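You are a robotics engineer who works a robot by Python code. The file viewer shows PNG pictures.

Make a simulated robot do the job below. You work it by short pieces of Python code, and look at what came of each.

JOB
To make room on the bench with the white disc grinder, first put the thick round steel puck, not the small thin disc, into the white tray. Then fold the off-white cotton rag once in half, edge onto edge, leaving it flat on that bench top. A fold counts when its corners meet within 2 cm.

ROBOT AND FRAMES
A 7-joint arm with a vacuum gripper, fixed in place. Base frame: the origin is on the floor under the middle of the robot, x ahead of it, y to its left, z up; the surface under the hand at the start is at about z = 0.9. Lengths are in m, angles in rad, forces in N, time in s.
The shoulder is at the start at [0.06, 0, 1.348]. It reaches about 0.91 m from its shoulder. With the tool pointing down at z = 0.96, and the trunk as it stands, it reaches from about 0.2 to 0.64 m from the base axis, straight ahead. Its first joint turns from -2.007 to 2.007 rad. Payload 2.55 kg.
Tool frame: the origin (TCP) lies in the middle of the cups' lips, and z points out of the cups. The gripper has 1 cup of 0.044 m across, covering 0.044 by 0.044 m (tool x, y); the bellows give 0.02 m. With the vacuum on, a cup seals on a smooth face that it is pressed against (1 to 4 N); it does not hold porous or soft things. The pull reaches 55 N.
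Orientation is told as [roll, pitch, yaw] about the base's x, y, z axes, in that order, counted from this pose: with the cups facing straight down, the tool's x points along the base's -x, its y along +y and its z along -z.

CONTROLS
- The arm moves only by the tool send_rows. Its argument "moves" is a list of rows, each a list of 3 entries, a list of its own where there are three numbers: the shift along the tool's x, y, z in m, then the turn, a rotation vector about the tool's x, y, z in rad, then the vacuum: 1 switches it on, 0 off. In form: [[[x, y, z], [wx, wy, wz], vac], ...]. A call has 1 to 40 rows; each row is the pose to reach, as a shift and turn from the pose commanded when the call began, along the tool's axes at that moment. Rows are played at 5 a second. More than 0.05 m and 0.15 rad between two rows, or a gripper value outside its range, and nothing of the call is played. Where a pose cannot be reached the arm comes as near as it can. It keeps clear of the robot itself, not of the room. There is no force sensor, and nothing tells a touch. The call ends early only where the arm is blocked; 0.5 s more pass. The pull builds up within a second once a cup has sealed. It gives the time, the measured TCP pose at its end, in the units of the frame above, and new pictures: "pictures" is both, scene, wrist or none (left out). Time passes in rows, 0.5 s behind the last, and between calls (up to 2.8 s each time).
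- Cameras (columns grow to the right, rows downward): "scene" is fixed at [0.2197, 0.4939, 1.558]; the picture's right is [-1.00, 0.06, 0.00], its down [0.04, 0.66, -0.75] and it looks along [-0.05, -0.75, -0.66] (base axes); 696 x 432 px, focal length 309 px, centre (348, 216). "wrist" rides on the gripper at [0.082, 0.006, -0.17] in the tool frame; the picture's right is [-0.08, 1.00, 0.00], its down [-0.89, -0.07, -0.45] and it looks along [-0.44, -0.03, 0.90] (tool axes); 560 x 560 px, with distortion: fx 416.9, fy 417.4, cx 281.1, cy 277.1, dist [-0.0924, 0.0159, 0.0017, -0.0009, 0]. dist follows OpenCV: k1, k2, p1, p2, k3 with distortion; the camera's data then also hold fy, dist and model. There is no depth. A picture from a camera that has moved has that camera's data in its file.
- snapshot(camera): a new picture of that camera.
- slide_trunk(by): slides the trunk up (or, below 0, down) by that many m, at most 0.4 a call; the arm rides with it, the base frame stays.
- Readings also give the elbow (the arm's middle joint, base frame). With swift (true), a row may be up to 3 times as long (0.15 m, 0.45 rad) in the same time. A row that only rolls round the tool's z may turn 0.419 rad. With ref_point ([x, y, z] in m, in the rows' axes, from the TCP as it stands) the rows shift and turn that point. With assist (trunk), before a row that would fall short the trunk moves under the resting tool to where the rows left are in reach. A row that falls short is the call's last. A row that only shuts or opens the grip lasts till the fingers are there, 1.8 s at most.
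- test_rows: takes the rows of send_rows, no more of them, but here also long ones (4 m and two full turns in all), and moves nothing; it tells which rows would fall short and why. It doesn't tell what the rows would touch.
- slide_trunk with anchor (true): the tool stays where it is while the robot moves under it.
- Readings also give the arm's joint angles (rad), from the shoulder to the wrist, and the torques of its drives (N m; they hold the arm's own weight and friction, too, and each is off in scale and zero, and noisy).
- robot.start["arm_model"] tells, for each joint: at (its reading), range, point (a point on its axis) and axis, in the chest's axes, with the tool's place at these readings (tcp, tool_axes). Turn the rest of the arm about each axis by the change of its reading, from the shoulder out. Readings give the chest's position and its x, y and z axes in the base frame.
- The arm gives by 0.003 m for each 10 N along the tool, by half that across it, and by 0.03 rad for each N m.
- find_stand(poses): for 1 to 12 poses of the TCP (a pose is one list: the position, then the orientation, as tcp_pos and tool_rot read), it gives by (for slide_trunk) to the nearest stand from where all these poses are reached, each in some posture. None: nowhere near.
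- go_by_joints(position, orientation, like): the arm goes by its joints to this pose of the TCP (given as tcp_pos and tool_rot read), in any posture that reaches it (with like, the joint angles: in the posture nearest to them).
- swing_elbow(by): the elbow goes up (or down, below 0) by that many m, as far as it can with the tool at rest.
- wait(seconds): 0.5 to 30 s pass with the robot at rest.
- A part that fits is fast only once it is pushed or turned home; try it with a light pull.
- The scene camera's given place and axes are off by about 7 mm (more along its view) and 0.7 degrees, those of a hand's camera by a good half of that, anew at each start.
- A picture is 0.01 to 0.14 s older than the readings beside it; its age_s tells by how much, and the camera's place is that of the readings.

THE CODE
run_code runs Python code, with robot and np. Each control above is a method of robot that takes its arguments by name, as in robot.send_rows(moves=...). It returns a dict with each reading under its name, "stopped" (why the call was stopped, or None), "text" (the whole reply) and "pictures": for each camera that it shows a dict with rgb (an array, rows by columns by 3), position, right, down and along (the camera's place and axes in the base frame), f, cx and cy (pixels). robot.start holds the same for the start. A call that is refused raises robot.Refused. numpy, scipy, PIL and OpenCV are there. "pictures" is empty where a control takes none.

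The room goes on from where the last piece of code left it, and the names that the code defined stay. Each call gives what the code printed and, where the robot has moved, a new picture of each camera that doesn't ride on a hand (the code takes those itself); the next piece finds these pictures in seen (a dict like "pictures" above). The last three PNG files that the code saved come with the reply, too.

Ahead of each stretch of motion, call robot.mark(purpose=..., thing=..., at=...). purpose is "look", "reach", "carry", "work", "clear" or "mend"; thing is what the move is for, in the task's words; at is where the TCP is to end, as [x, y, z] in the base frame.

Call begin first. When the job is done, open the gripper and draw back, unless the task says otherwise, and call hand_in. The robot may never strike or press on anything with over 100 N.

Request:
begin()

```text
The code runs in /workdir/runs/start0.
t: 0.0
tcp_pos: [0.3711, 0.085, 1.1158]
tool_rot: [-0.003, 0.0, 0.001]
joint angles: [-0.264, 0.089, 0.356, 2.098, 0.0, 0.599, 0.264]
joint torques: [-0.26, -8.7, -7.29, -4.15, 0.09, -0.02, -0.12]
elbow: [0.1697, 0.0306, 1.6322]
trunk travel left (down, up): [-0.9, 0.09]
chest position: [0.0001, 0.0015, 1.3476]
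chest axes: [[1.0, 0.0, -0.0004], [0.0, 1.0, -0.0014], [0.0004, 0.0014, 1.0]]
at 0 s; pictures: scene
```

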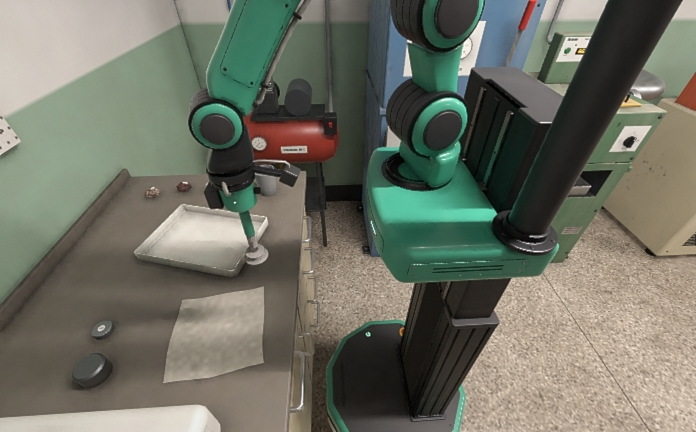

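```python
import numpy as np, cv2
from PIL import Image
print(robot.start.keys())
print(robot.start['text'])
print(robot.start['arm_model'])
s=robot.snapshot(camera='scene'); w=robot.snapshot(camera='wrist')
S=s['pictures']['scene']; W=w['pictures']['wrist']
for P in (S,W): print({k:v for k,v in P.items() if k!='rgb'})
Image.fromarray(W['rgb']).resize((1120,1120),Image.LANCZOS).save('w.png')
Image.fromarray(S['rgb'][150:432,0:340]).resize((1360,1128),Image.LANCZOS).save('s.png')
```

```text
dict_keys(['stopped', 'text', 't', 'tcp_pos', 'tool_rot', 'joint angles', 'joint torques', 'elbow', 'trunk travel left (down, up)', 'chest position', 'chest axes', 'pictures', 'arm_model'])
t: 0.0
tcp_pos: [0.3711, 0.085, 1.1158]
tool_rot: [-0.003, 0.0, 0.001]
joint angles: [-0.264, 0.089, 0.356, 2.098, 0.0, 0.599, 0.264]
joint torques: [-0.26, -8.7, -7.29, -4.15, 0.09, -0.02, -0.12]
elbow: [0.1697, 0.0306, 1.6322]
trunk travel left (down, up): [-0.9, 0.09]
chest position: [0.0001, 0.0015, 1.3476]
chest axes: [[1.0, 0.0, -0.0004], [0.0, 1.0, -0.0014], [0.0004, 0.0014, 1.0]]
{'at': [-0.26372, 0.08849, 0.35552, 2.09823, 0.0007, 0.59935, 0.26302], 'range': [[-1.95477, 1.95477], [-0.31416, 2.70526], [-0.45379, 1.65806], [0.03491, 2.56563], [-2.86234, 2.86234], [-2.00713, 0.95993], [-3.00197, 3.00197]], 'point': [[0.0595, -0.0017, -0.0998], [0.0595, -0.0019, 0.0002], [0.0728, 0.0015, 0.1565], [0.169, 0.0273, 0.2829], [0.2526, 0.05, 0.2196], [0.3698, 0.0819, 0.0421], [0.3699, 0.082, -0.0279]], 'axis': [[0.0004, 0.0014, -1.0], [-0.2607, 0.9654, 0.0012], [-0.2607, 0.9654, 0.0012], [-0.2607, 0.9654, 0.0012], [0.545, 0.1482, -0.8252], [-0.2601, 0.9656, 0.0016], [0.0004, 0.0018, -1.0]], 'slides': [False, False, False, False, False, False, False], 'tcp': [0.3699, 0.0824, -0.2309], 'tool_axes': [[-1.0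, -0.0001, -0.0004], [-0.0001, 1.0, 0.0018], [0.0004, 0.0018, -1.0]]}
{'position': array([0.2197, 0.4939, 1.558 ]), 'right': array([-0.9981,  0.0617,  0.    ]), 'down': array([ 0.0407,  0.658 , -0.7519]), 'along': array([-0.0464, -0.7505, -0.6592]), 'f': 309.0, 'cx': 348.0, 'cy': 216.0, 'age_s': 0.093}
{'position': array([0.2882, 0.0928, 1.2865]), 'right': array([0.0785, 0.9969, 0.0011]), 'down': array([ 0.8927, -0.0708,  0.445 ]), 'along': array([ 0.4438, -0.034 , -0.8955]), 'f': 416.9, 'cx': 281.1, 'cy': 277.1, 'fy': 417.4, 'dist': array([-0.0924,  0.0159,  0.0017, -0.0009,  0.    ]), 'model': 'radial', 'age_s': 0.065}
at 0 s; pictures: w.png, s.png
```

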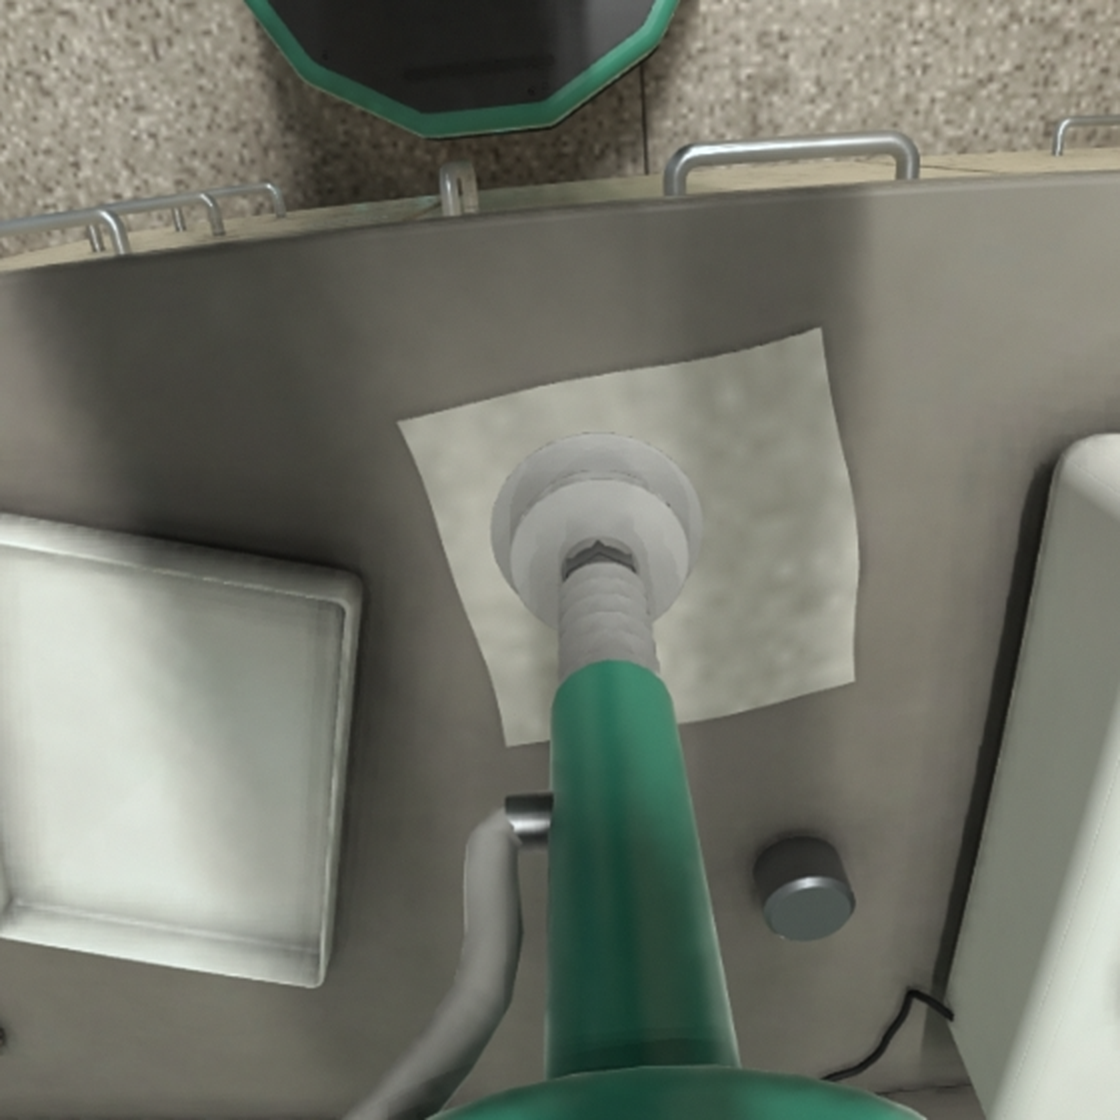

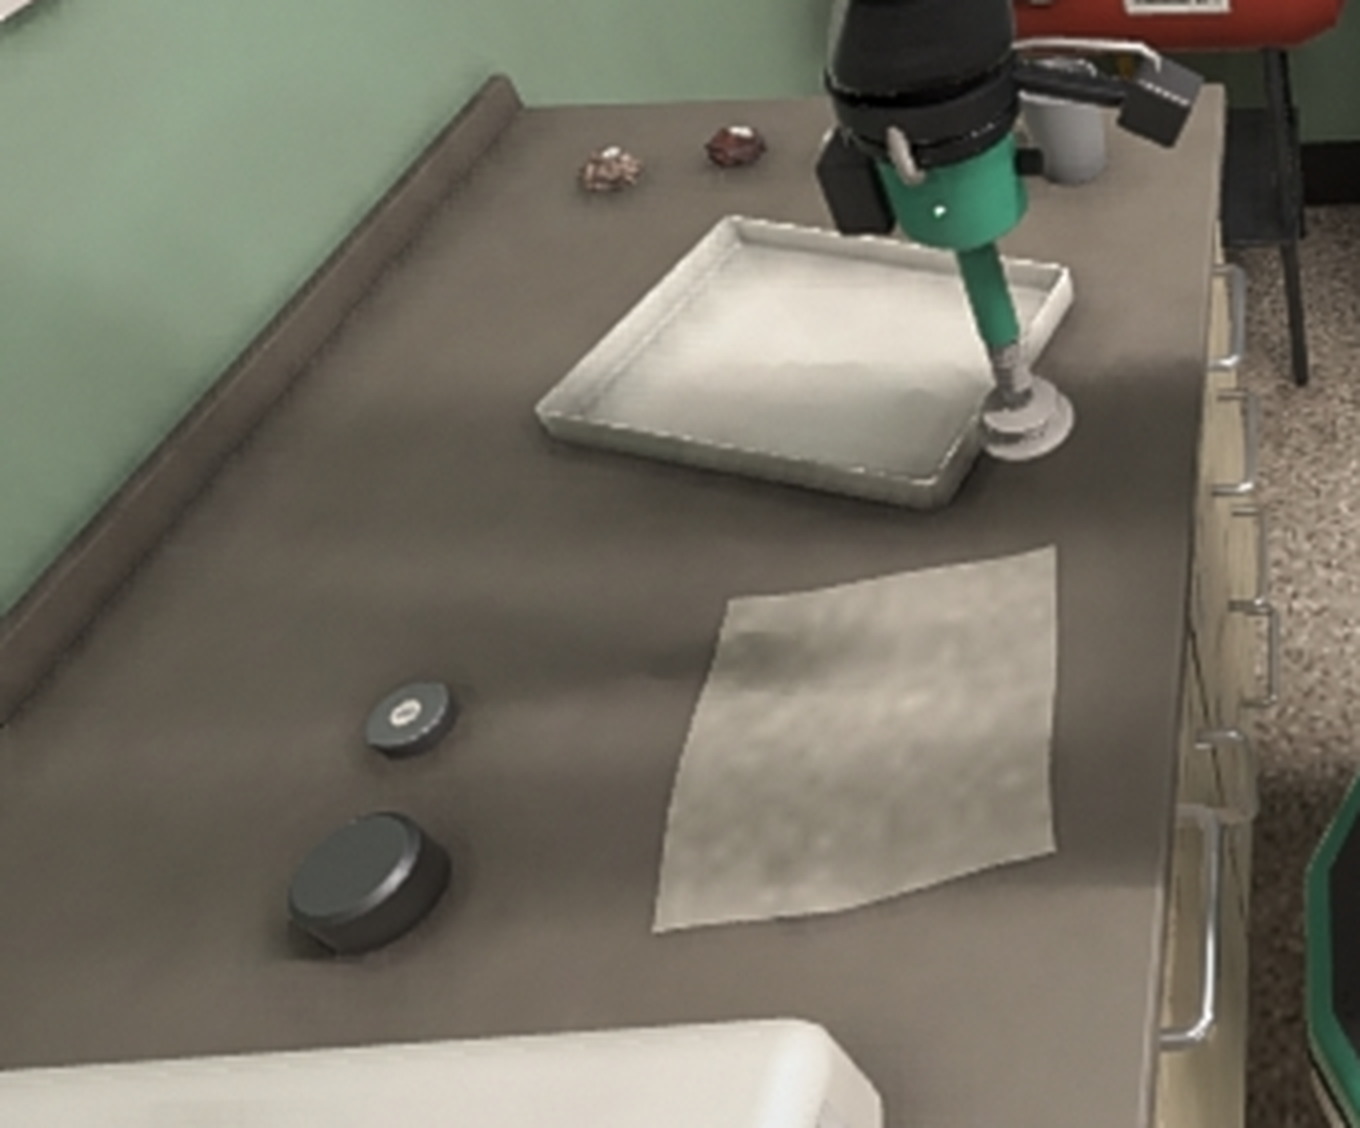

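```python
def ray(P,u,v):
    if 'dist' in P:
        K=np.array([[P['f'],0,P['cx']],[0,P['fy'],P['cy']],[0,0,1]])
        x,y=cv2.undistortPointsIter(np.array([[[u,v]]],float),K,np.array(P['dist']),None,None,(3,50,1e-9))[0,0]
    else: x,y=(u-P['cx'])/P['f'],(v-P['cy'])/P['f']
    d=P['along']+x*P['right']+y*P['down']; return np.array(P['position']),d/np.linalg.norm(d)
def onz(P,u,v,z):
    o,d=ray(P,u,v); return o+d*(z-o[2])/d[2]
def tri(*rs):
    A=sum(np.eye(3)-np.outer(d,d) for o,d in rs); b=sum((np.eye(3)-np.outer(d,d))@o for o,d in rs)
    p=np.linalg.solve(A,b); return p,[round(np.linalg.norm(np.cross(p-o,d)),4) for o,d in rs]
def proj(P,p):
    q=np.array(p)-P['position']; x,y,z=q@P['right'],q@P['down'],q@P['along']
    if 'dist' in P:
        K=np.array([[P['f'],0,P['cx']],[0,P['fy'],P['cy']],[0,0,1]])
        return cv2.projectPoints(np.array([[x,y,z]]),np.zeros(3),np.zeros(3),K,np.array(P['dist']))[0][0,0]
    return np.array([P['cx']+P['f']*x/z,P['cy']+P['f']*y/z])
np.set_printoptions(precision=4,suppress=True)
ws=lambda u,v:((u+.5)/2-.5,(v+.5)/2-.5); ss=lambda u,v:((u+.5)/4-.5,(v+.5)/4-.5+150)
pts={'A':((398,421),(1055,547)),'B':((821,327),(1055,850)),'C':((854,681),(654,932)),'D':((506,746),(729,600)),
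'puck':((808,909),(354,867)),'trayNear':((358,578),(938,485)),'trayFar':((320,985),(538,410))}
for k,(a,b) in pts.items():
    print(k,tri(ray(W,*ws(*a)),ray(S,*ss(*b))), onz(W,*ws(*a),.9), onz(S,*ss(*b),.9))
print('cup',proj(S,s['tcp_pos'])*4-[0,600],proj(W,s['tcp_pos'])*2)
for uv in [(1222,90),(1200,400),(1170,800),(1150,1100)]: print('edge',onz(S,*ss(*uv),.9))
for uv in [(0,272),(300,228),(600,203),(900,182),(1110,172)]: print('edgeW',onz(W,*ws(*uv),.9))
for uv in [(730,218),(1070,268),(938,485),(538,410)]: print('tray',onz(S,*ss(*uv),.925))
print('disc',onz(S,*ss(405,712),.91))
Image.fromarray(W['rgb'][390:500,350:460]).resize((880,880),Image.BICUBIC).save('w.png')
Image.fromarray(S['rgb'][310:400,55:145]).resize((900,900),Image.BICUBIC).save('s.png')
```

```text
A (array([0.4047, 0.0041, 0.8986]), [np.float64(0.0025), np.float64(0.0025)]) [0.4018 0.0046 0.9   ] [0.4069 0.0046 0.9   ]
B (array([0.3729, 0.2036, 0.9117]), [np.float64(0.0035), np.float64(0.0035)]) [0.3718 0.2067 0.9   ] [0.3793 0.1981 0.9   ]
C (array([0.5652, 0.2323, 0.9124]), [np.float64(0.0016), np.float64(0.0016)]) [0.5725 0.2369 0.9   ] [0.5737 0.2265 0.9   ]
D (array([0.5987, 0.0356, 0.9047]), [np.float64(0.0005), np.float64(0.0005)]) [0.6019 0.0351 0.9   ] [0.602 0.032 0.9  ]
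puck (array([0.7034, 0.2069, 0.9467]), [np.float64(0.0008), np.float64(0.0008)]) [0.759  0.2227 0.9   ] [0.7414 0.1844 0.9   ]
trayNear (array([ 0.4742, -0.022 ,  0.9316]), [np.float64(0.0049), np.float64(0.0049)]) [ 0.4848 -0.0306  0.9   ] [ 0.4925 -0.0509  0.9   ]
trayFar (array([ 0.7601, -0.1024,  0.9373]), [np.float64(0.0009), np.float64(0.0009)]) [ 0.8119 -0.1242  0.9   ] [ 0.7915 -0.137   0.9   ]
Traceback (most recent call last):
  File "code2", line 25, in <module>
    print('cup',proj(S,s['tcp_pos'])*4-[0,600],proj(W,s['tcp_pos'])*2)
                       ~^^^^^^^^^^^
KeyError: 'tcp_pos'
at 0 s; pictures: none, as the robot has not moved
```

```python
tp=robot.start['tcp_pos']
print('cup',(proj(S,tp)+.5)*4-[0,600],(proj(W,tp)+.5)*2)
for uv in [(1222,90),(1200,400),(1170,800),(1150,1100)]: print('edge',onz(S,*ss(*uv),.905))
for uv in [(0,272),(300,228),(600,203),(900,182),(1110,172)]: print('edgeW',onz(W,*ws(*uv),.905))
for uv in [(730,218),(1070,268),(938,485),(538,410)]: print('tray',onz(S,*ss(*uv),.935))
print('disc',onz(S,*ss(405,712),.915))
Image.fromarray(W['rgb'][390:500,350:460]).resize((880,880),Image.BICUBIC).save('w.png')
Image.fromarray(S['rgb'][310:400,55:145]).resize((900,900),Image.BICUBIC).save('s.png')
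Image.fromarray(S['rgb']).resize((1392,864),Image.BICUBIC).save('s2.png')
```

```text
cup [1025.4246  411.4641] [556.808 549.027]
edge [ 0.3217 -0.5138  0.905 ]
edge [ 0.3204 -0.1129  0.905 ]
edge [0.3203 0.1774 0.905 ]
edge [0.3192 0.3157 0.905 ]
edgeW [ 0.3128 -0.1666  0.905 ]
edgeW [ 0.3095 -0.0234  0.905 ]
edgeW [0.3107 0.1075 0.905 ]
edgeW [0.3099 0.2374 0.905 ]
edgeW [0.3092 0.3324 0.905 ]
tray [ 0.7019 -0.3056  0.935 ]
tray [ 0.4223 -0.2277  0.935 ]
tray [ 0.478  -0.0219  0.935 ]
tray [ 0.7611 -0.1034  0.935 ]
disc [0.7492 0.1056 0.915 ]
at 0 s; pictures: w.png, s.png, s2.png
```

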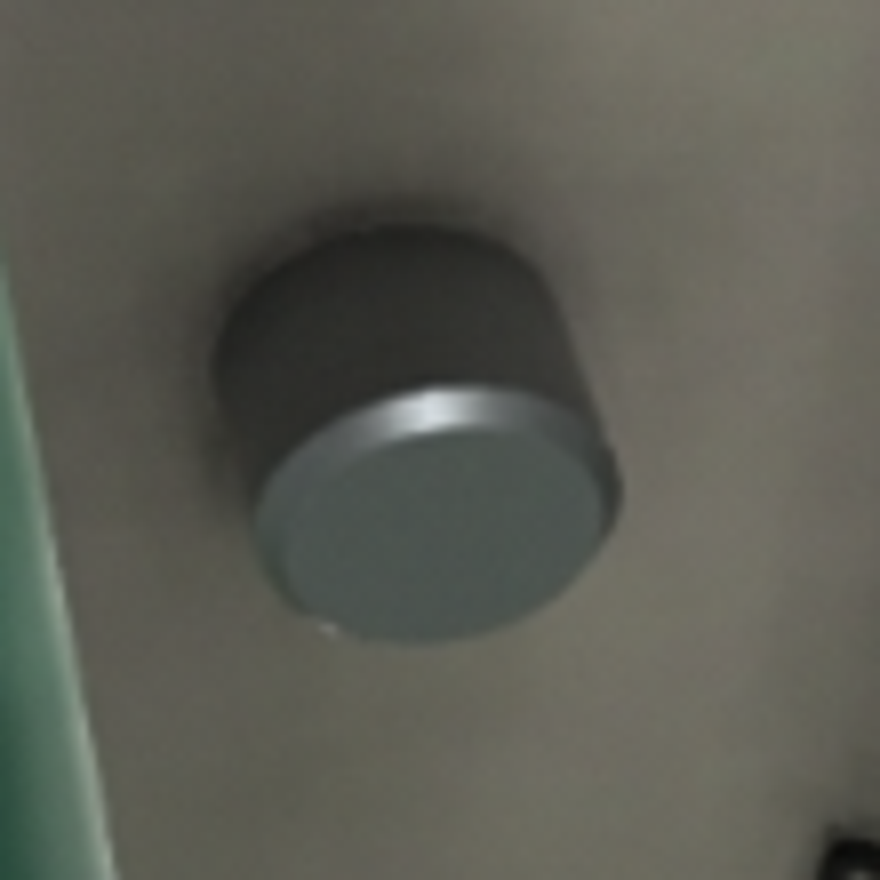

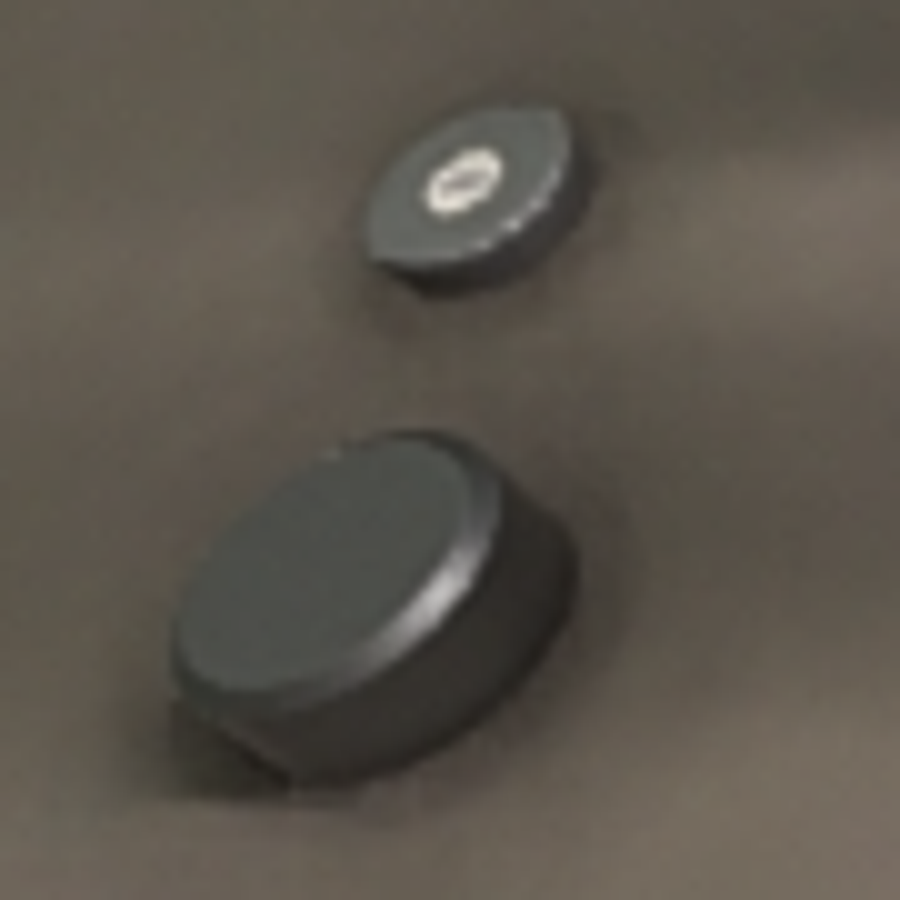

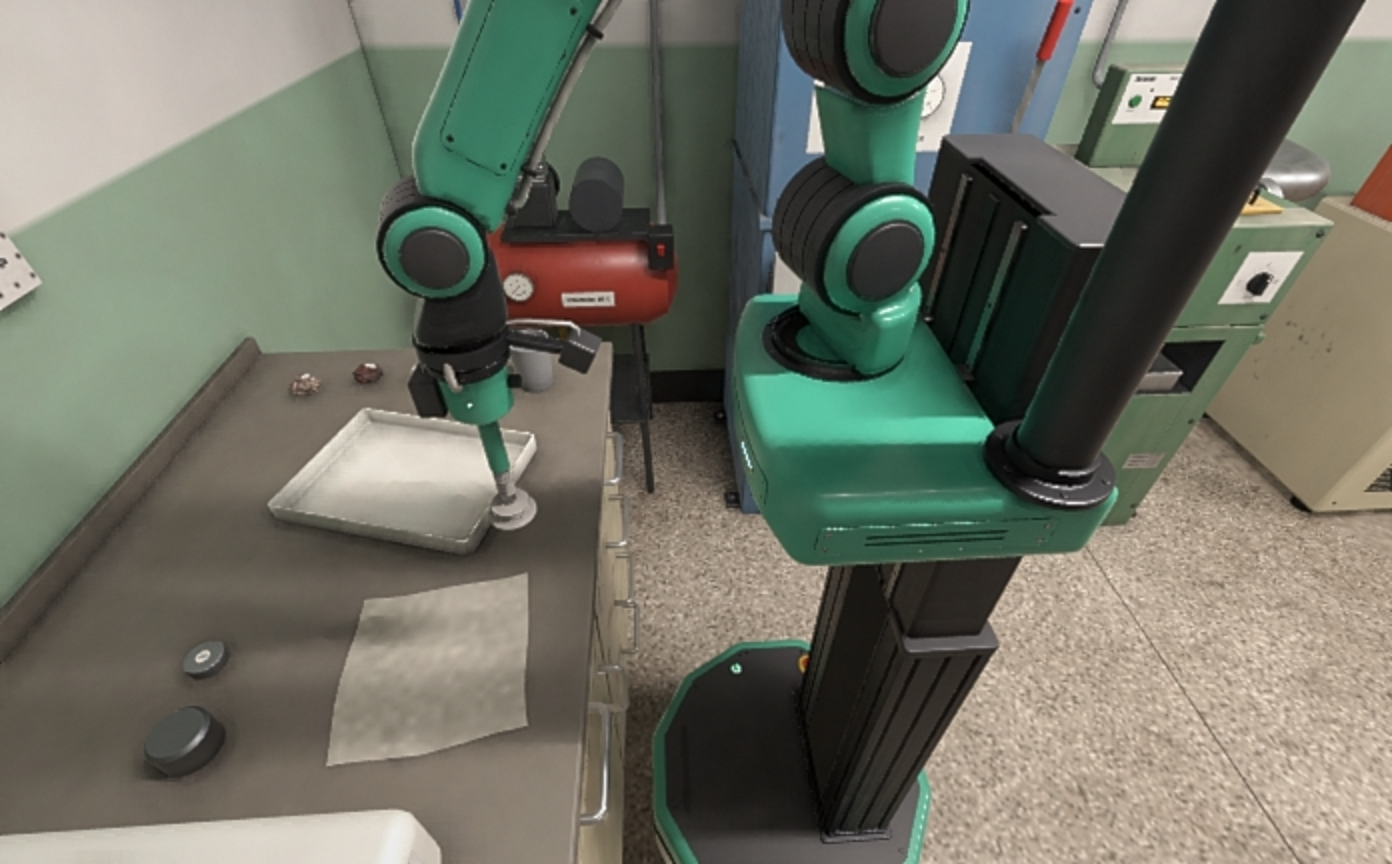

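```python
from scipy.spatial.transform import Rotation as Rot
R0=np.diag([-1.,1,-1])
def RM(rpy): return Rot.from_euler('xyz',rpy).as_matrix()@R0
def RPY(R): return Rot.from_matrix(R@R0).as_euler('xyz')
pw=((443+.5)/8-.5+350,(535+.5)/8-.5+390); ps=((322+.5)/10-.5+55,(562+.5)/10-.5+310)
print(tri(ray(W,*pw),ray(S,*ps)))
for uv in [(178,640),(465,480),(400,435),(240,690),(330,455),(390,625)]:
    print(onz(S,(uv[0]+.5)/10-.5+55,(uv[1]+.5)/10-.5+310,.942))
print(robot.find_stand(poses=[[0.705,0.207,0.93,0,0,0],[0.705,0.207,1.02,0,0,0],[0.59,-0.16,0.94,0,0,0],[0.59,-0.16,1.02,0,0,0]]))
print(robot.find_stand(poses=[[0.705,0.207,0.93,0,0,0],[0.705,0.207,1.0,0,0,0],[0.59,-0.16,0.94,0,0,0],[0.4,0.1,0.9,0,0,0],[0.28,0.1,0.85,0,0,0]]))
print(robot.test_rows(moves=[[[-0.334,0.122,0.18],[0,0,0],0]]))
# grinder edge
for uv in [(1056,465),(1000,740),(950,1010)]: print('grinder foot',onz(W,*ws(*uv),.905))
print(tri(ray(W,*ws(1090,445)),ray(S,*ss(860,1075))))
```

```text
(array([0.7036, 0.2074, 0.9502]), [np.float64(0.0012), np.float64(0.0012)])
[0.7306 0.2162 0.942 ]
[0.6922 0.188  0.942 ]
[0.7101 0.1779 0.942 ]
[0.7134 0.2263 0.942 ]
[0.7219 0.1812 0.942 ]
[0.6917 0.2158 0.942 ]
{'stopped': None, 'text': 'by: None', 'by': None, 'pictures': {}}
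{'stopped': None, 'text': 'by: None', 'by': None, 'pictures': {}}
{'stopped': None, 'text': 'would fall short: row 1 (row 1: joint 6 at its end (1 is at the shoulder); short by 0.09 m and 0.0 rad; no clear posture reaches the last pose from here; it does with the tool turned by [0.367, -0.367, 0.0] rad about the base axes; with assist the robot looks for a place from which the rows are in reach)', 'would fall short': 'row 1 (row 1: joint 6 at its end (1 is at the shoulder); short by 0.09 m and 0.0 rad; no clear posture reaches the last pose from here; it does with the tool turned by [0.367, -0.367, 0.0] rad about the base axes; with assist the robot looks for a place from which the rows are in reach)', 'pictures': {}}
grinder foot [0.4465 0.3292 0.905 ]
grinder foot [0.62   0.3281 0.905 ]
grinder foot [0.8783 0.3377 0.905 ]
(array([0.4261, 0.3138, 0.9552]), [np.float64(0.0082), np.float64(0.0082)])
at 0 s; pictures: scene
```

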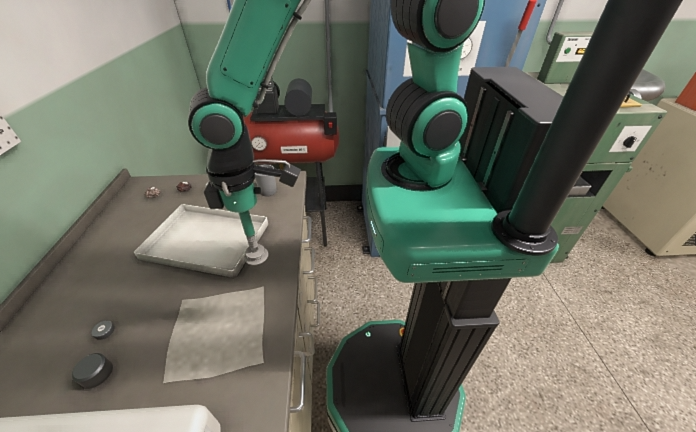

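```python
from scipy.optimize import least_squares, minimize
AM=robot.start['arm_model']; q0=np.array(AM['at']); QR=np.array(AM['range'])
PT=np.array(AM['point']); AX=np.array(AM['axis']); AX/=np.linalg.norm(AX,axis=1)[:,None]
TA=np.array(AM['tool_axes']).T; CH0=np.array(robot.start['chest position']); CA=np.array(robot.start['chest axes']).T
def fk(q,dz=0,full=False):
    R=np.eye(3); t=np.zeros(3); js=[]
    for i in range(7):
        js.append(R@PT[i]+t)
        Ri=Rot.from_rotvec(AX[i]*(q[i]-q0[i])).as_matrix()
        t=R@(PT[i]-Ri@PT[i])+t; R=R@Ri
    c=CH0+[0,0,dz]
    p=CA@(R@np.array(AM['tcp'])+t)+c; Rt=CA@R@TA
    if full: return p,Rt,np.array([CA@j+c for j in js])
    return p,Rt
print(fk(q0,full=True))
P=np.array([0.704,0.207,0.945])
rng=np.random.default_rng(0)
for sgn,name in ((0,'normal'),(1,'flip+'),(-1,'flip-')):
  for dz in (0,-0.05,-0.1,-0.15,-0.2,-0.25,-0.3,-0.35,-0.4,-0.45):
    qi=np.array([-0.3,1.3,0.1,0.3,2.6*sgn,0.8 if sgn==0 else -1.3,0])
    r=minimize(lambda q:1+fk(q,dz)[1][2,2],qi,bounds=QR,constraints={'type':'eq','fun':lambda q:fk(q,dz)[0]-P},method='SLSQP')
    p,R=fk(r.x,dz); print(name,dz,round(np.arccos(-R[2,2]),3),R[:,2],r.x,round(np.linalg.norm(p-P),4))
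```

```text
(array([0.3699, 0.0836, 1.1164]), array([[-1.    , -0.0001,  0.    ],
       [-0.0001,  1.    ,  0.0004],
       [ 0.    ,  0.0004, -1.    ]]), array([[ 0.0596, -0.0003,  1.2478],
       [ 0.0596, -0.0004,  1.3478],
       [ 0.073 ,  0.0032,  1.5041],
       [ 0.1692,  0.0292,  1.6304],
       [ 0.2528,  0.0518,  1.567 ],
       [ 0.3699,  0.0835,  1.3894],
       [ 0.37  ,  0.0835,  1.3194]]))
normal 0 0.211 [ 0.1994  0.0646 -0.9778] [-0.3111  1.715  -0.224   0.4796  0.0006  0.9599  0.0008] 0.0
normal -0.05 0.202 [ 0.1913  0.0612 -0.9796] [-0.3114  1.5472 -0.2243  0.6566 -0.0004  0.9599  0.0008] 0.0
normal -0.1 0.214 [ 0.2027  0.0648 -0.9771] [-0.3114  1.403  -0.2244  0.7886 -0.0005  0.9599  0.0008] 0.0
normal -0.15 0.241 [ 0.2278  0.0729 -0.971 ] [-0.3114  1.2734 -0.2243  0.8911 -0.0005  0.9599  0.0007] 0.0
normal -0.2 0.28 [ 0.2635  0.0844 -0.961 ] [-0.3115  1.155  -0.2243  0.9707 -0.0006  0.9599  0.0007] 0.0
normal -0.25 0.329 [ 0.3077  0.0986 -0.9464] [-0.3115  1.0461 -0.2241  1.0308 -0.0006  0.9599  0.0007] 0.0
normal -0.3 0.386 [ 0.3587  0.115  -0.9264] [-0.3115  0.9465 -0.2239  1.073  -0.0006  0.9599  0.0007] 0.0
normal -0.35 0.451 [ 0.4148  0.133  -0.9002] [-0.3115  0.8567 -0.224   1.0984 -0.0006  0.9599  0.0007] 0.0
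normal -0.4 0.521 [ 0.4743  0.1522 -0.8671] [-0.3115  0.777  -0.2241  1.1075 -0.0007  0.9599  0.0007] 0.0
normal -0.45 0.598 [ 0.5356  0.172  -0.8267] [-0.3114  0.708  -0.2239  1.1002 -0.0005  0.9599  0.0007] 0.0
flip+ 0 0.311 [ 0.2783 -0.1262 -0.9522] [-0.4022  1.7174 -0.2243  0.4983  2.8623 -0.9553 -0.0007] 0.0
flip+ -0.05 0.3 [ 0.2535 -0.1524 -0.9553] [-0.4085  1.6262 -0.2253  0.5191  2.8623 -1.0603 -0.0007] 0.0
flip+ -0.1 0.299 [ 0.2398 -0.1709 -0.9557] [-0.4135  1.5486 -0.2248  0.5144  2.8623 -1.1615 -0.0007] 0.0
flip+ -0.15 0.303 [ 0.2361 -0.1827 -0.9544] [-0.4175  1.4873 -0.2247  0.4801  2.8623 -1.2631 -0.0007] 0.0
flip+ -0.2 0.312 [ 0.2439 -0.1861 -0.9518] [-0.4202  1.4348 -0.2244  0.4295  2.8623 -1.3571 -0.0008] 0.0
flip+ -0.25 0.326 [ 0.2648 -0.1804 -0.9473] [-0.4216  1.3784 -0.2243  0.3874  2.8623 -1.4304 -0.0008] 0.0
flip+ -0.3 0.349 [ 0.2983 -0.1669 -0.9398] [-0.4223  1.314  -0.2242  0.3624  2.8623 -1.4798 -0.0008] 0.0
flip+ -0.35 0.383 [ 0.3436 -0.1472 -0.9275] [-0.4225  1.2437 -0.2242  0.3502  2.8623 -1.5083 -0.0008] 0.0
flip+ -0.4 0.431 [ 0.3997 -0.1221 -0.9085] [-0.4226  1.171  -0.2244  0.3453  2.8623 -1.5187 -0.0008] 0.0
flip+ -0.45 0.494 [ 0.4649 -0.0927 -0.8805] [-0.4225  1.0983 -0.2244  0.344   2.8623 -1.5129 -0.0008] 0.0
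flip- 0 0.311 [ 0.1525  0.2648 -0.9522] [-0.2205  1.7175 -0.2243  0.4982 -2.8623 -0.9553 -0.0016] 0.0
flip- -0.05 0.3 [ 0.1171  0.2716 -0.9553] [-0.2142  1.626  -0.2248  0.5187 -2.8623 -1.0604 -0.0016] 0.0
flip- -0.1 0.299 [ 0.0951  0.2787 -0.9557] [-0.2092  1.5486 -0.2245  0.5141 -2.8623 -1.1615 -0.0016] 0.0
flip- -0.15 0.303 [ 0.0853  0.2861 -0.9544] [-0.2052  1.4872 -0.2243  0.4797 -2.8623 -1.2631 -0.0016] 0.0
flip- -0.2 0.312 [ 0.0897  0.2934 -0.9518] [-0.2025  1.4347 -0.2243  0.4293 -2.8623 -1.3571 -0.0016] 0.0
flip- -0.25 0.326 [ 0.1099  0.3009 -0.9473] [-0.2011  1.3785 -0.2243  0.3872 -2.8623 -1.4305 -0.0016] 0.0
flip- -0.3 0.349 [ 0.145   0.3095 -0.9398] [-0.2004  1.314  -0.2243  0.3623 -2.8623 -1.4798 -0.0016] 0.0
flip- -0.35 0.383 [ 0.1933  0.3199 -0.9275] [-0.2002  1.2437 -0.2242  0.3501 -2.8623 -1.5083 -0.0016] 0.0
flip- -0.4 0.431 [ 0.2535  0.3323 -0.9085] [-0.2001  1.1709 -0.2243  0.3452 -2.8623 -1.5187 -0.0016] 0.0
flip- -0.45 0.494 [ 0.3237  0.3464 -0.8805] [-0.2001  1.0984 -0.2246  0.3441 -2.8623 -1.5129 -0.0016] 0.0
at 0 s; pictures: none, as the robot has not moved
```

```python
from scipy.spatial.transform import Slerp
CP=np.array(robot.start['tcp_pos'],float); CR=RM([0,0,0]); LAST=robot.start
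def rows_from(poses):
    return [[(CR.T@(np.array(p)-CP)).tolist(),Rot.from_matrix(CR.T@R).as_rotvec().tolist(),int(v)] for p,R,v in poses]
def seg(p0,Ra,p1,Rb,v,step=0.035,astep=0.11,ease=True,n=None):
    p0=np.array(p0,float);p1=np.array(p1,float)
    rv=Rot.from_matrix(Ra.T@Rb).as_rotvec()
    if n is None: n=max(1,int(np.ceil(max(np.linalg.norm(p1-p0)/step,np.linalg.norm(rv)/astep)*(1.3 if ease else 1))))
    out=[]
    for i in range(1,n+1):
        t=i/n
        if ease: t=0.5*t+0.5*(3*t*t-2*t**3)
        out.append((p0+(p1-p0)*t,Ra@Rot.from_rotvec(rv*t).as_matrix(),v))
    return out
def play(poses,pictures='both',**kw):
    global CP,CR,LAST
    r=robot.send_rows(moves=rows_from(poses),pictures=pictures,**kw)
    LAST=r
    short=[l for l in r['text'].split('\n') if 'short' in l or 'block' in l]
    CP,CR=np.array(poses[-1][0],float),poses[-1][1]
    print('stopped',r['stopped'],short,'t',r['t'],'tcp',r['tcp_pos'],'cmd',CP,'rot',r['tool_rot'],'cmd',RPY(CR))
    print(' q',r['joint angles'],'tau',r['joint torques'],'chest',r['chest position'])
    return r
def test(poses): 
    t=robot.test_rows(moves=rows_from(poses))['text']; print(t); return t
def lean(az,tilt,yaw):
    # tool z leans toward azimuth az by tilt
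    return Rot.from_rotvec(np.array([np.sin(az),-np.cos(az),0])*tilt).as_matrix()@RM([0,0,yaw])
Rg=lean(0.311,0.225,0.2); print(Rg[:,2],RPY(Rg))
PK=np.array([0.704,0.207,0.945])
pre=PK-Rg[:,2]*0.09
path=seg(CP,CR,pre,Rg,0)
test(path+seg(pre,Rg,PK+Rg[:,2]*0.012,Rg,0))
im=cv2.resize(W['rgb'][190:400,200:410],None,fx=5,fy=5,interpolation=cv2.INTER_CUBIC)
for a in np.linspace(0,2*np.pi,40):
    u,v=proj(W,np.array(tp)+0.022*np.array([np.cos(a),np.sin(a),0])); cv2.circle(im,(int((u-200+.5)*5),int((v-190+.5)*5)),2,(255,0,0),-1)
Image.fromarray(im).save('w.png')
im=cv2.resize(S['rgb'][190:280,215:305],None,fx=10,fy=10,interpolation=cv2.INTER_CUBIC)
for a in np.linspace(0,2*np.pi,40):
    u,v=proj(S,np.array(tp)+0.022*np.array([np.cos(a),np.sin(a),0])); cv2.circle(im,(int((u-215+.5)*10),int((v-190+.5)*10)),2,(255,0,0),-1)
Image.fromarray(im).save('s.png')
```

```text
[ 0.2124  0.0683 -0.9748] [ 0.0253 -0.2236  0.1972]
every row is in reach
at 0 s; pictures: scene, w.png, s.png
```

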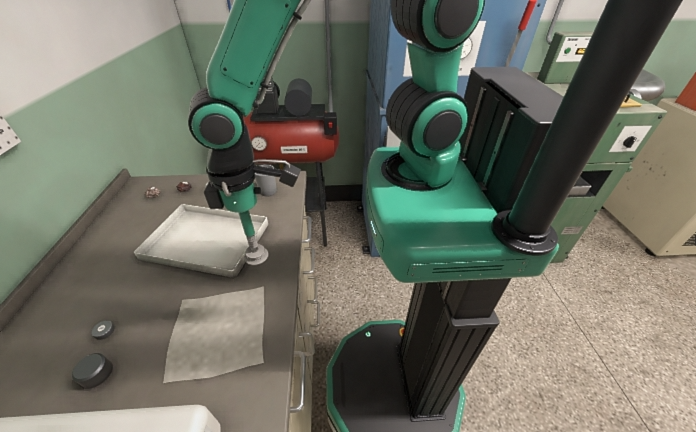

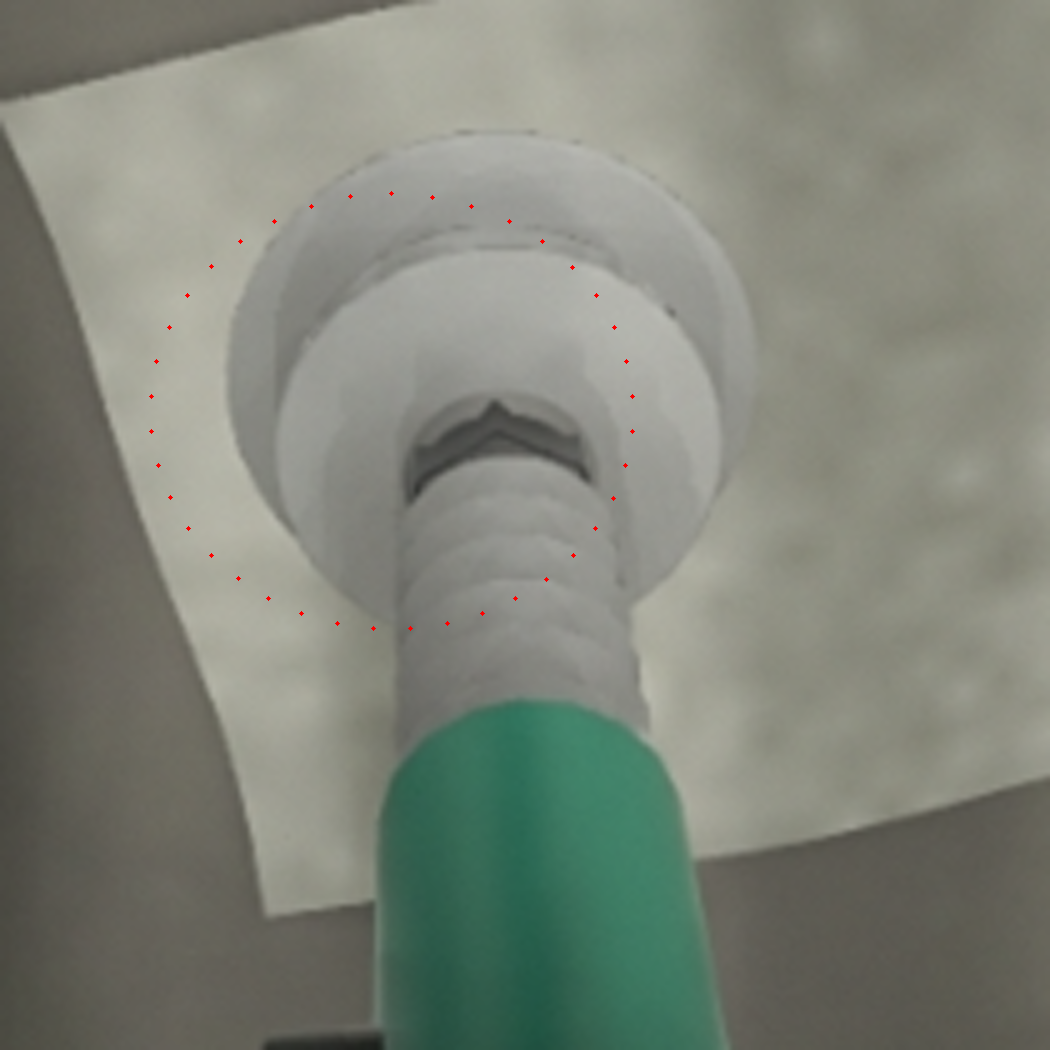

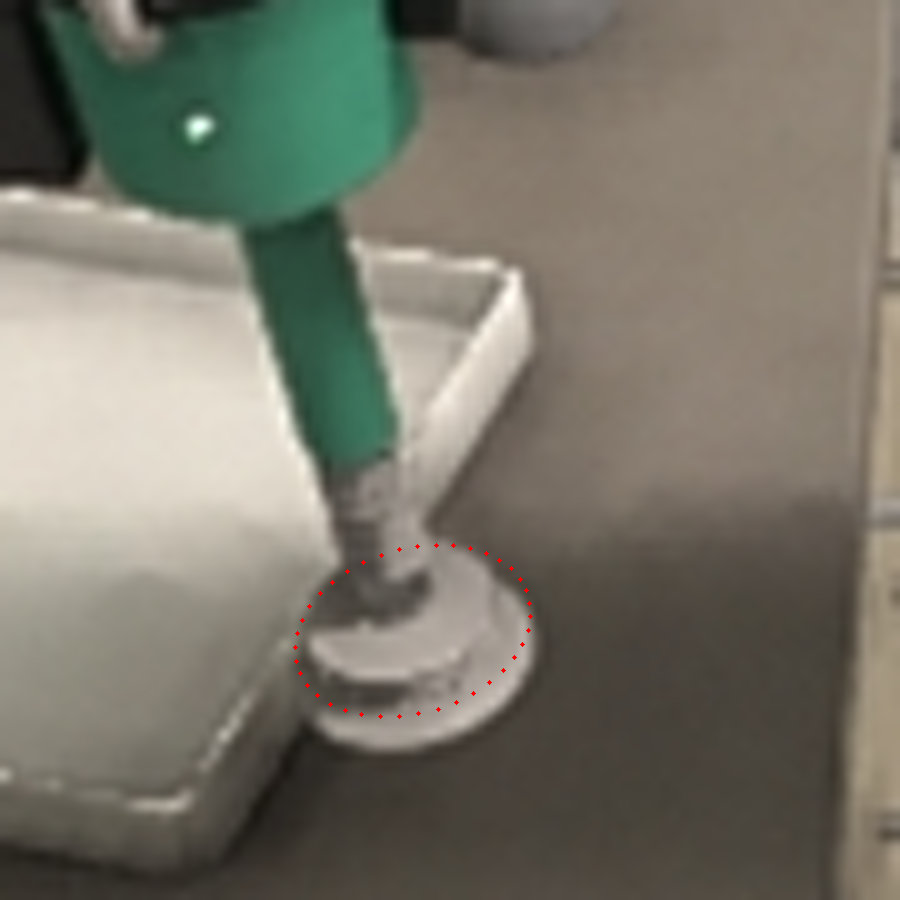

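```python
S0,W0=S,W; POSE0=(np.array(robot.start['tcp_pos']),RM(robot.start['tool_rot']))
robot.mark(purpose='reach',thing='thick round steel puck',at=PK.tolist())
r=play(path)
S1,W1=r['pictures']['scene'],r['pictures']['wrist']; POSE1=(np.array(r['tcp_pos']),RM(r['tool_rot']))
Image.fromarray(W1['rgb']).resize((1120,1120),Image.LANCZOS).save('w.png')
Image.fromarray(S1['rgb'][150:432,0:340]).resize((1360,1128),Image.LANCZOS).save('s.png')
```

```text
stopped None [] t 3.2 tcp [0.6859, 0.202, 1.0345] cmd [0.6849 0.2009 1.0327] rot [0.025, -0.218, 0.192] cmd [ 0.0253 -0.2236  0.1972]
 q [-0.309, 1.147, 0.087, 0.862, 0.002, 0.824, 0.112] tau [-0.6, -19.54, -11.16, -5.75, 0.09, -0.15, -0.06] chest [0.0029, 0.0018, 1.3486]
at 3 s; pictures: scene, w.png, s.png
```

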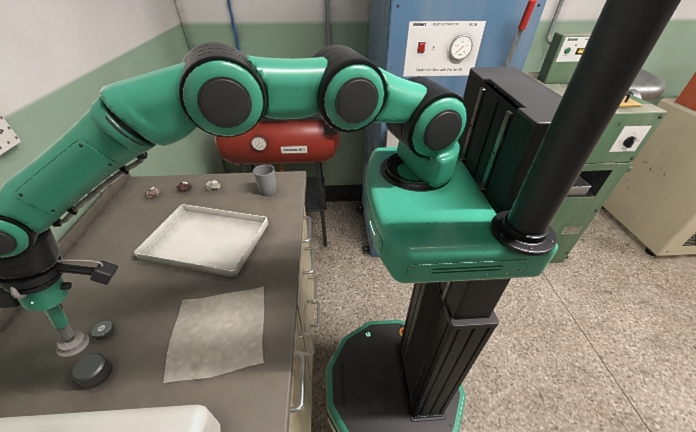

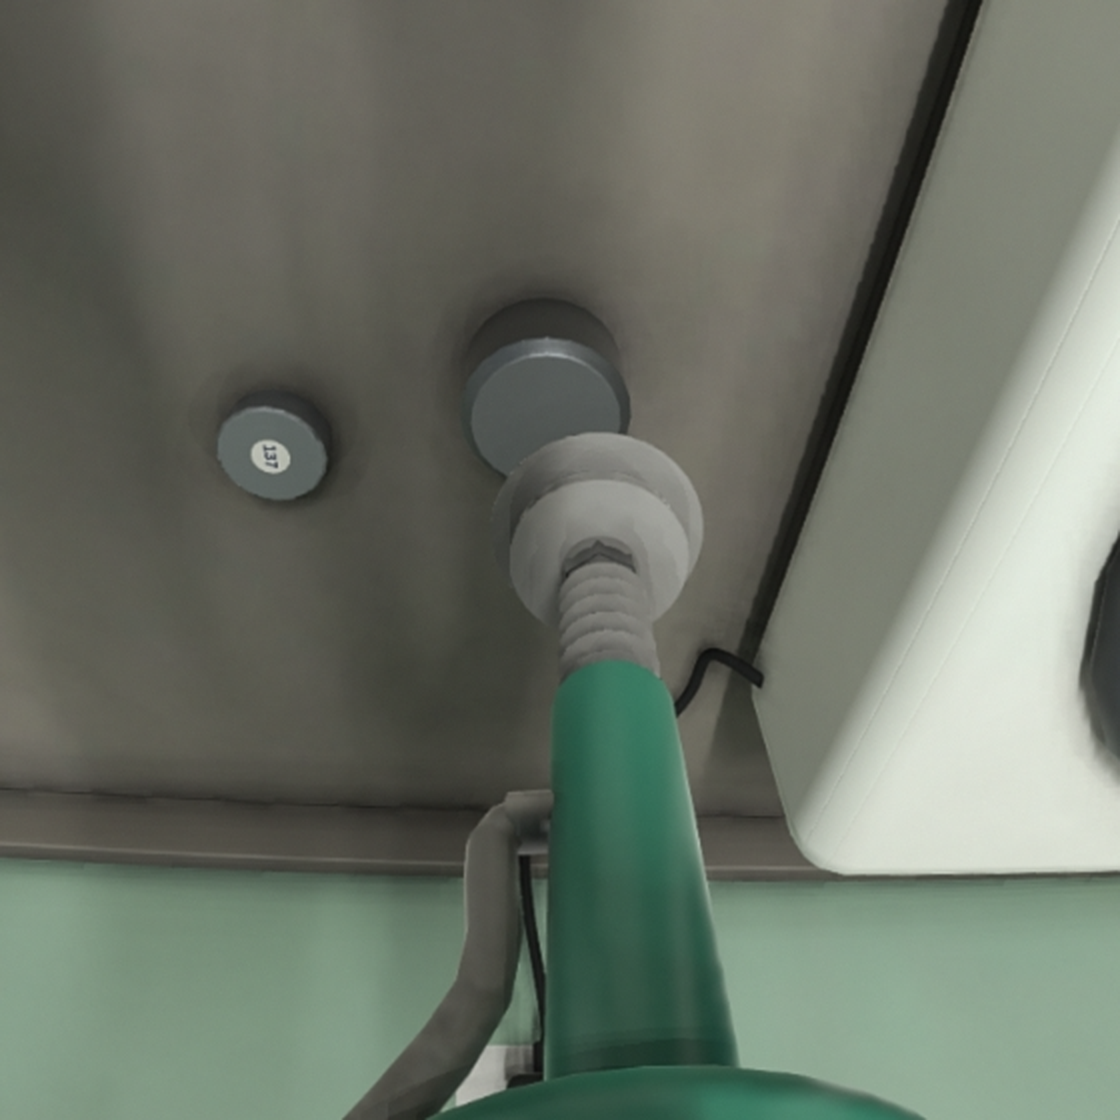

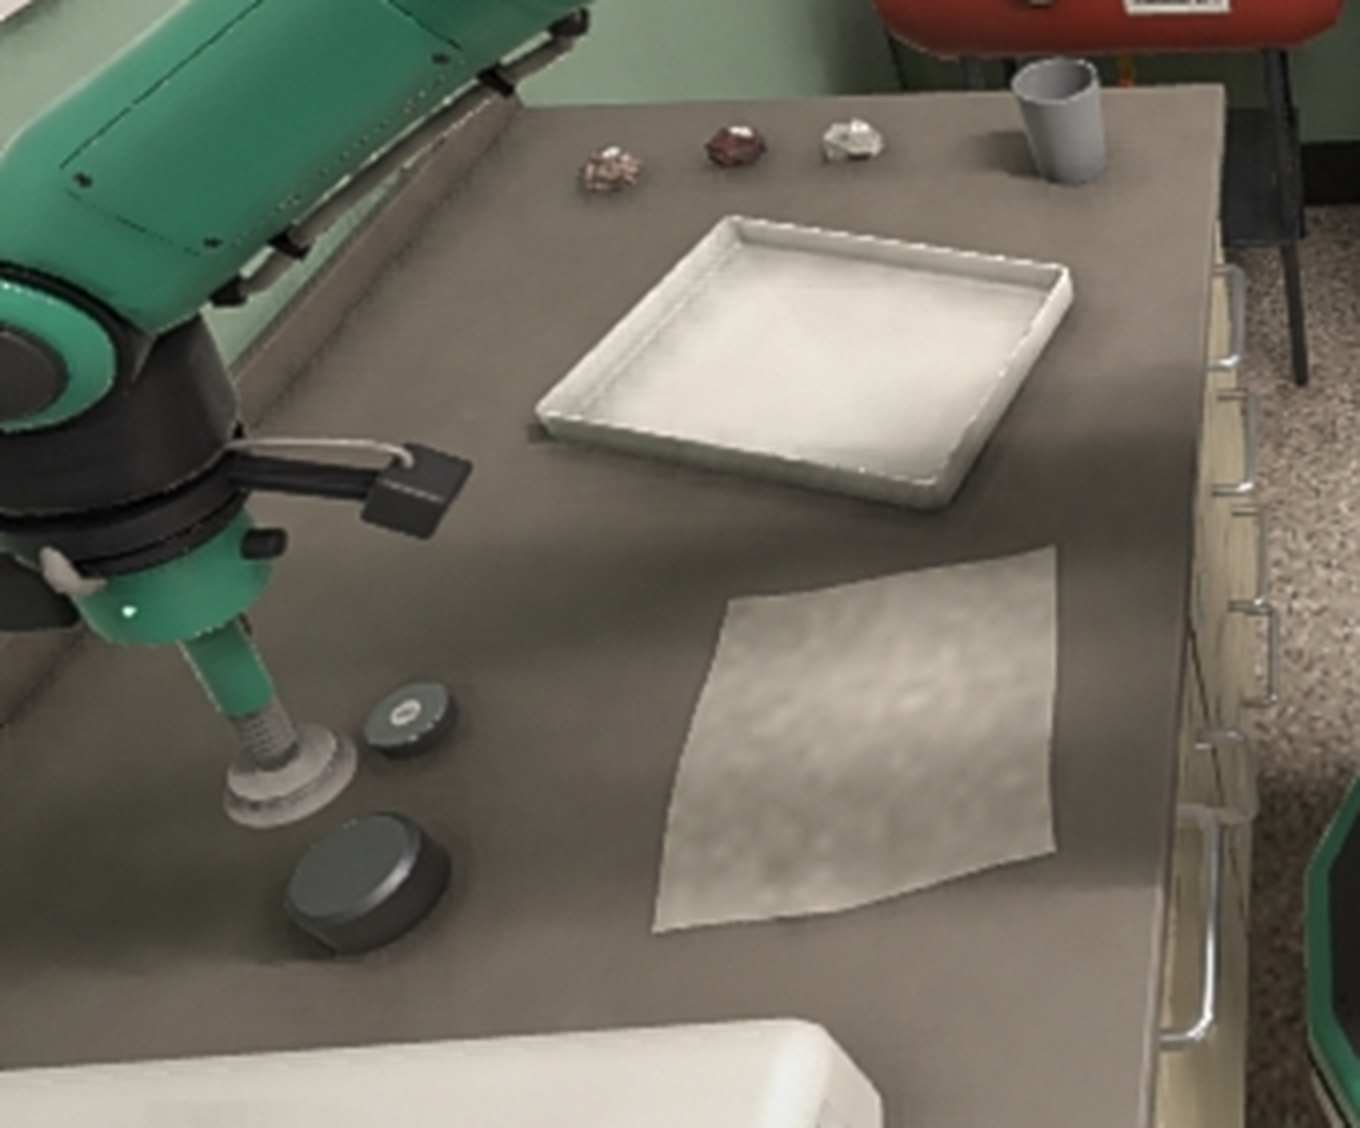

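```python
def crop(P,x0,y0,w,h,k,name,gain=1.0,marks=None):
    im=cv2.resize(P['rgb'][y0:y0+h,x0:x0+w],None,fx=k,fy=k,interpolation=cv2.INTER_CUBIC)
    im=np.clip(im*gain,0,255).astype(np.uint8)
    for m in (marks or []):
        u,v=m; cv2.circle(im,(int(round((u-x0+.5)*k-.5)),int(round((v-y0+.5)*k-.5))),2,(255,0,0),-1)
    Image.fromarray(im).save(name)
    return lambda u,v:((u+.5)/k-.5+x0,(v+.5)/k-.5+y0)
cw1=crop(W1,95,135,230,130,6,'a.png',1.6)
cs1=crop(S1,45,310,85,85,12,'b.png',1.6)
cs0=crop(S1,155,278,120,112,9,'c.png',1.3)
```

```text
at 3 s; pictures: a.png, b.png, c.png
```

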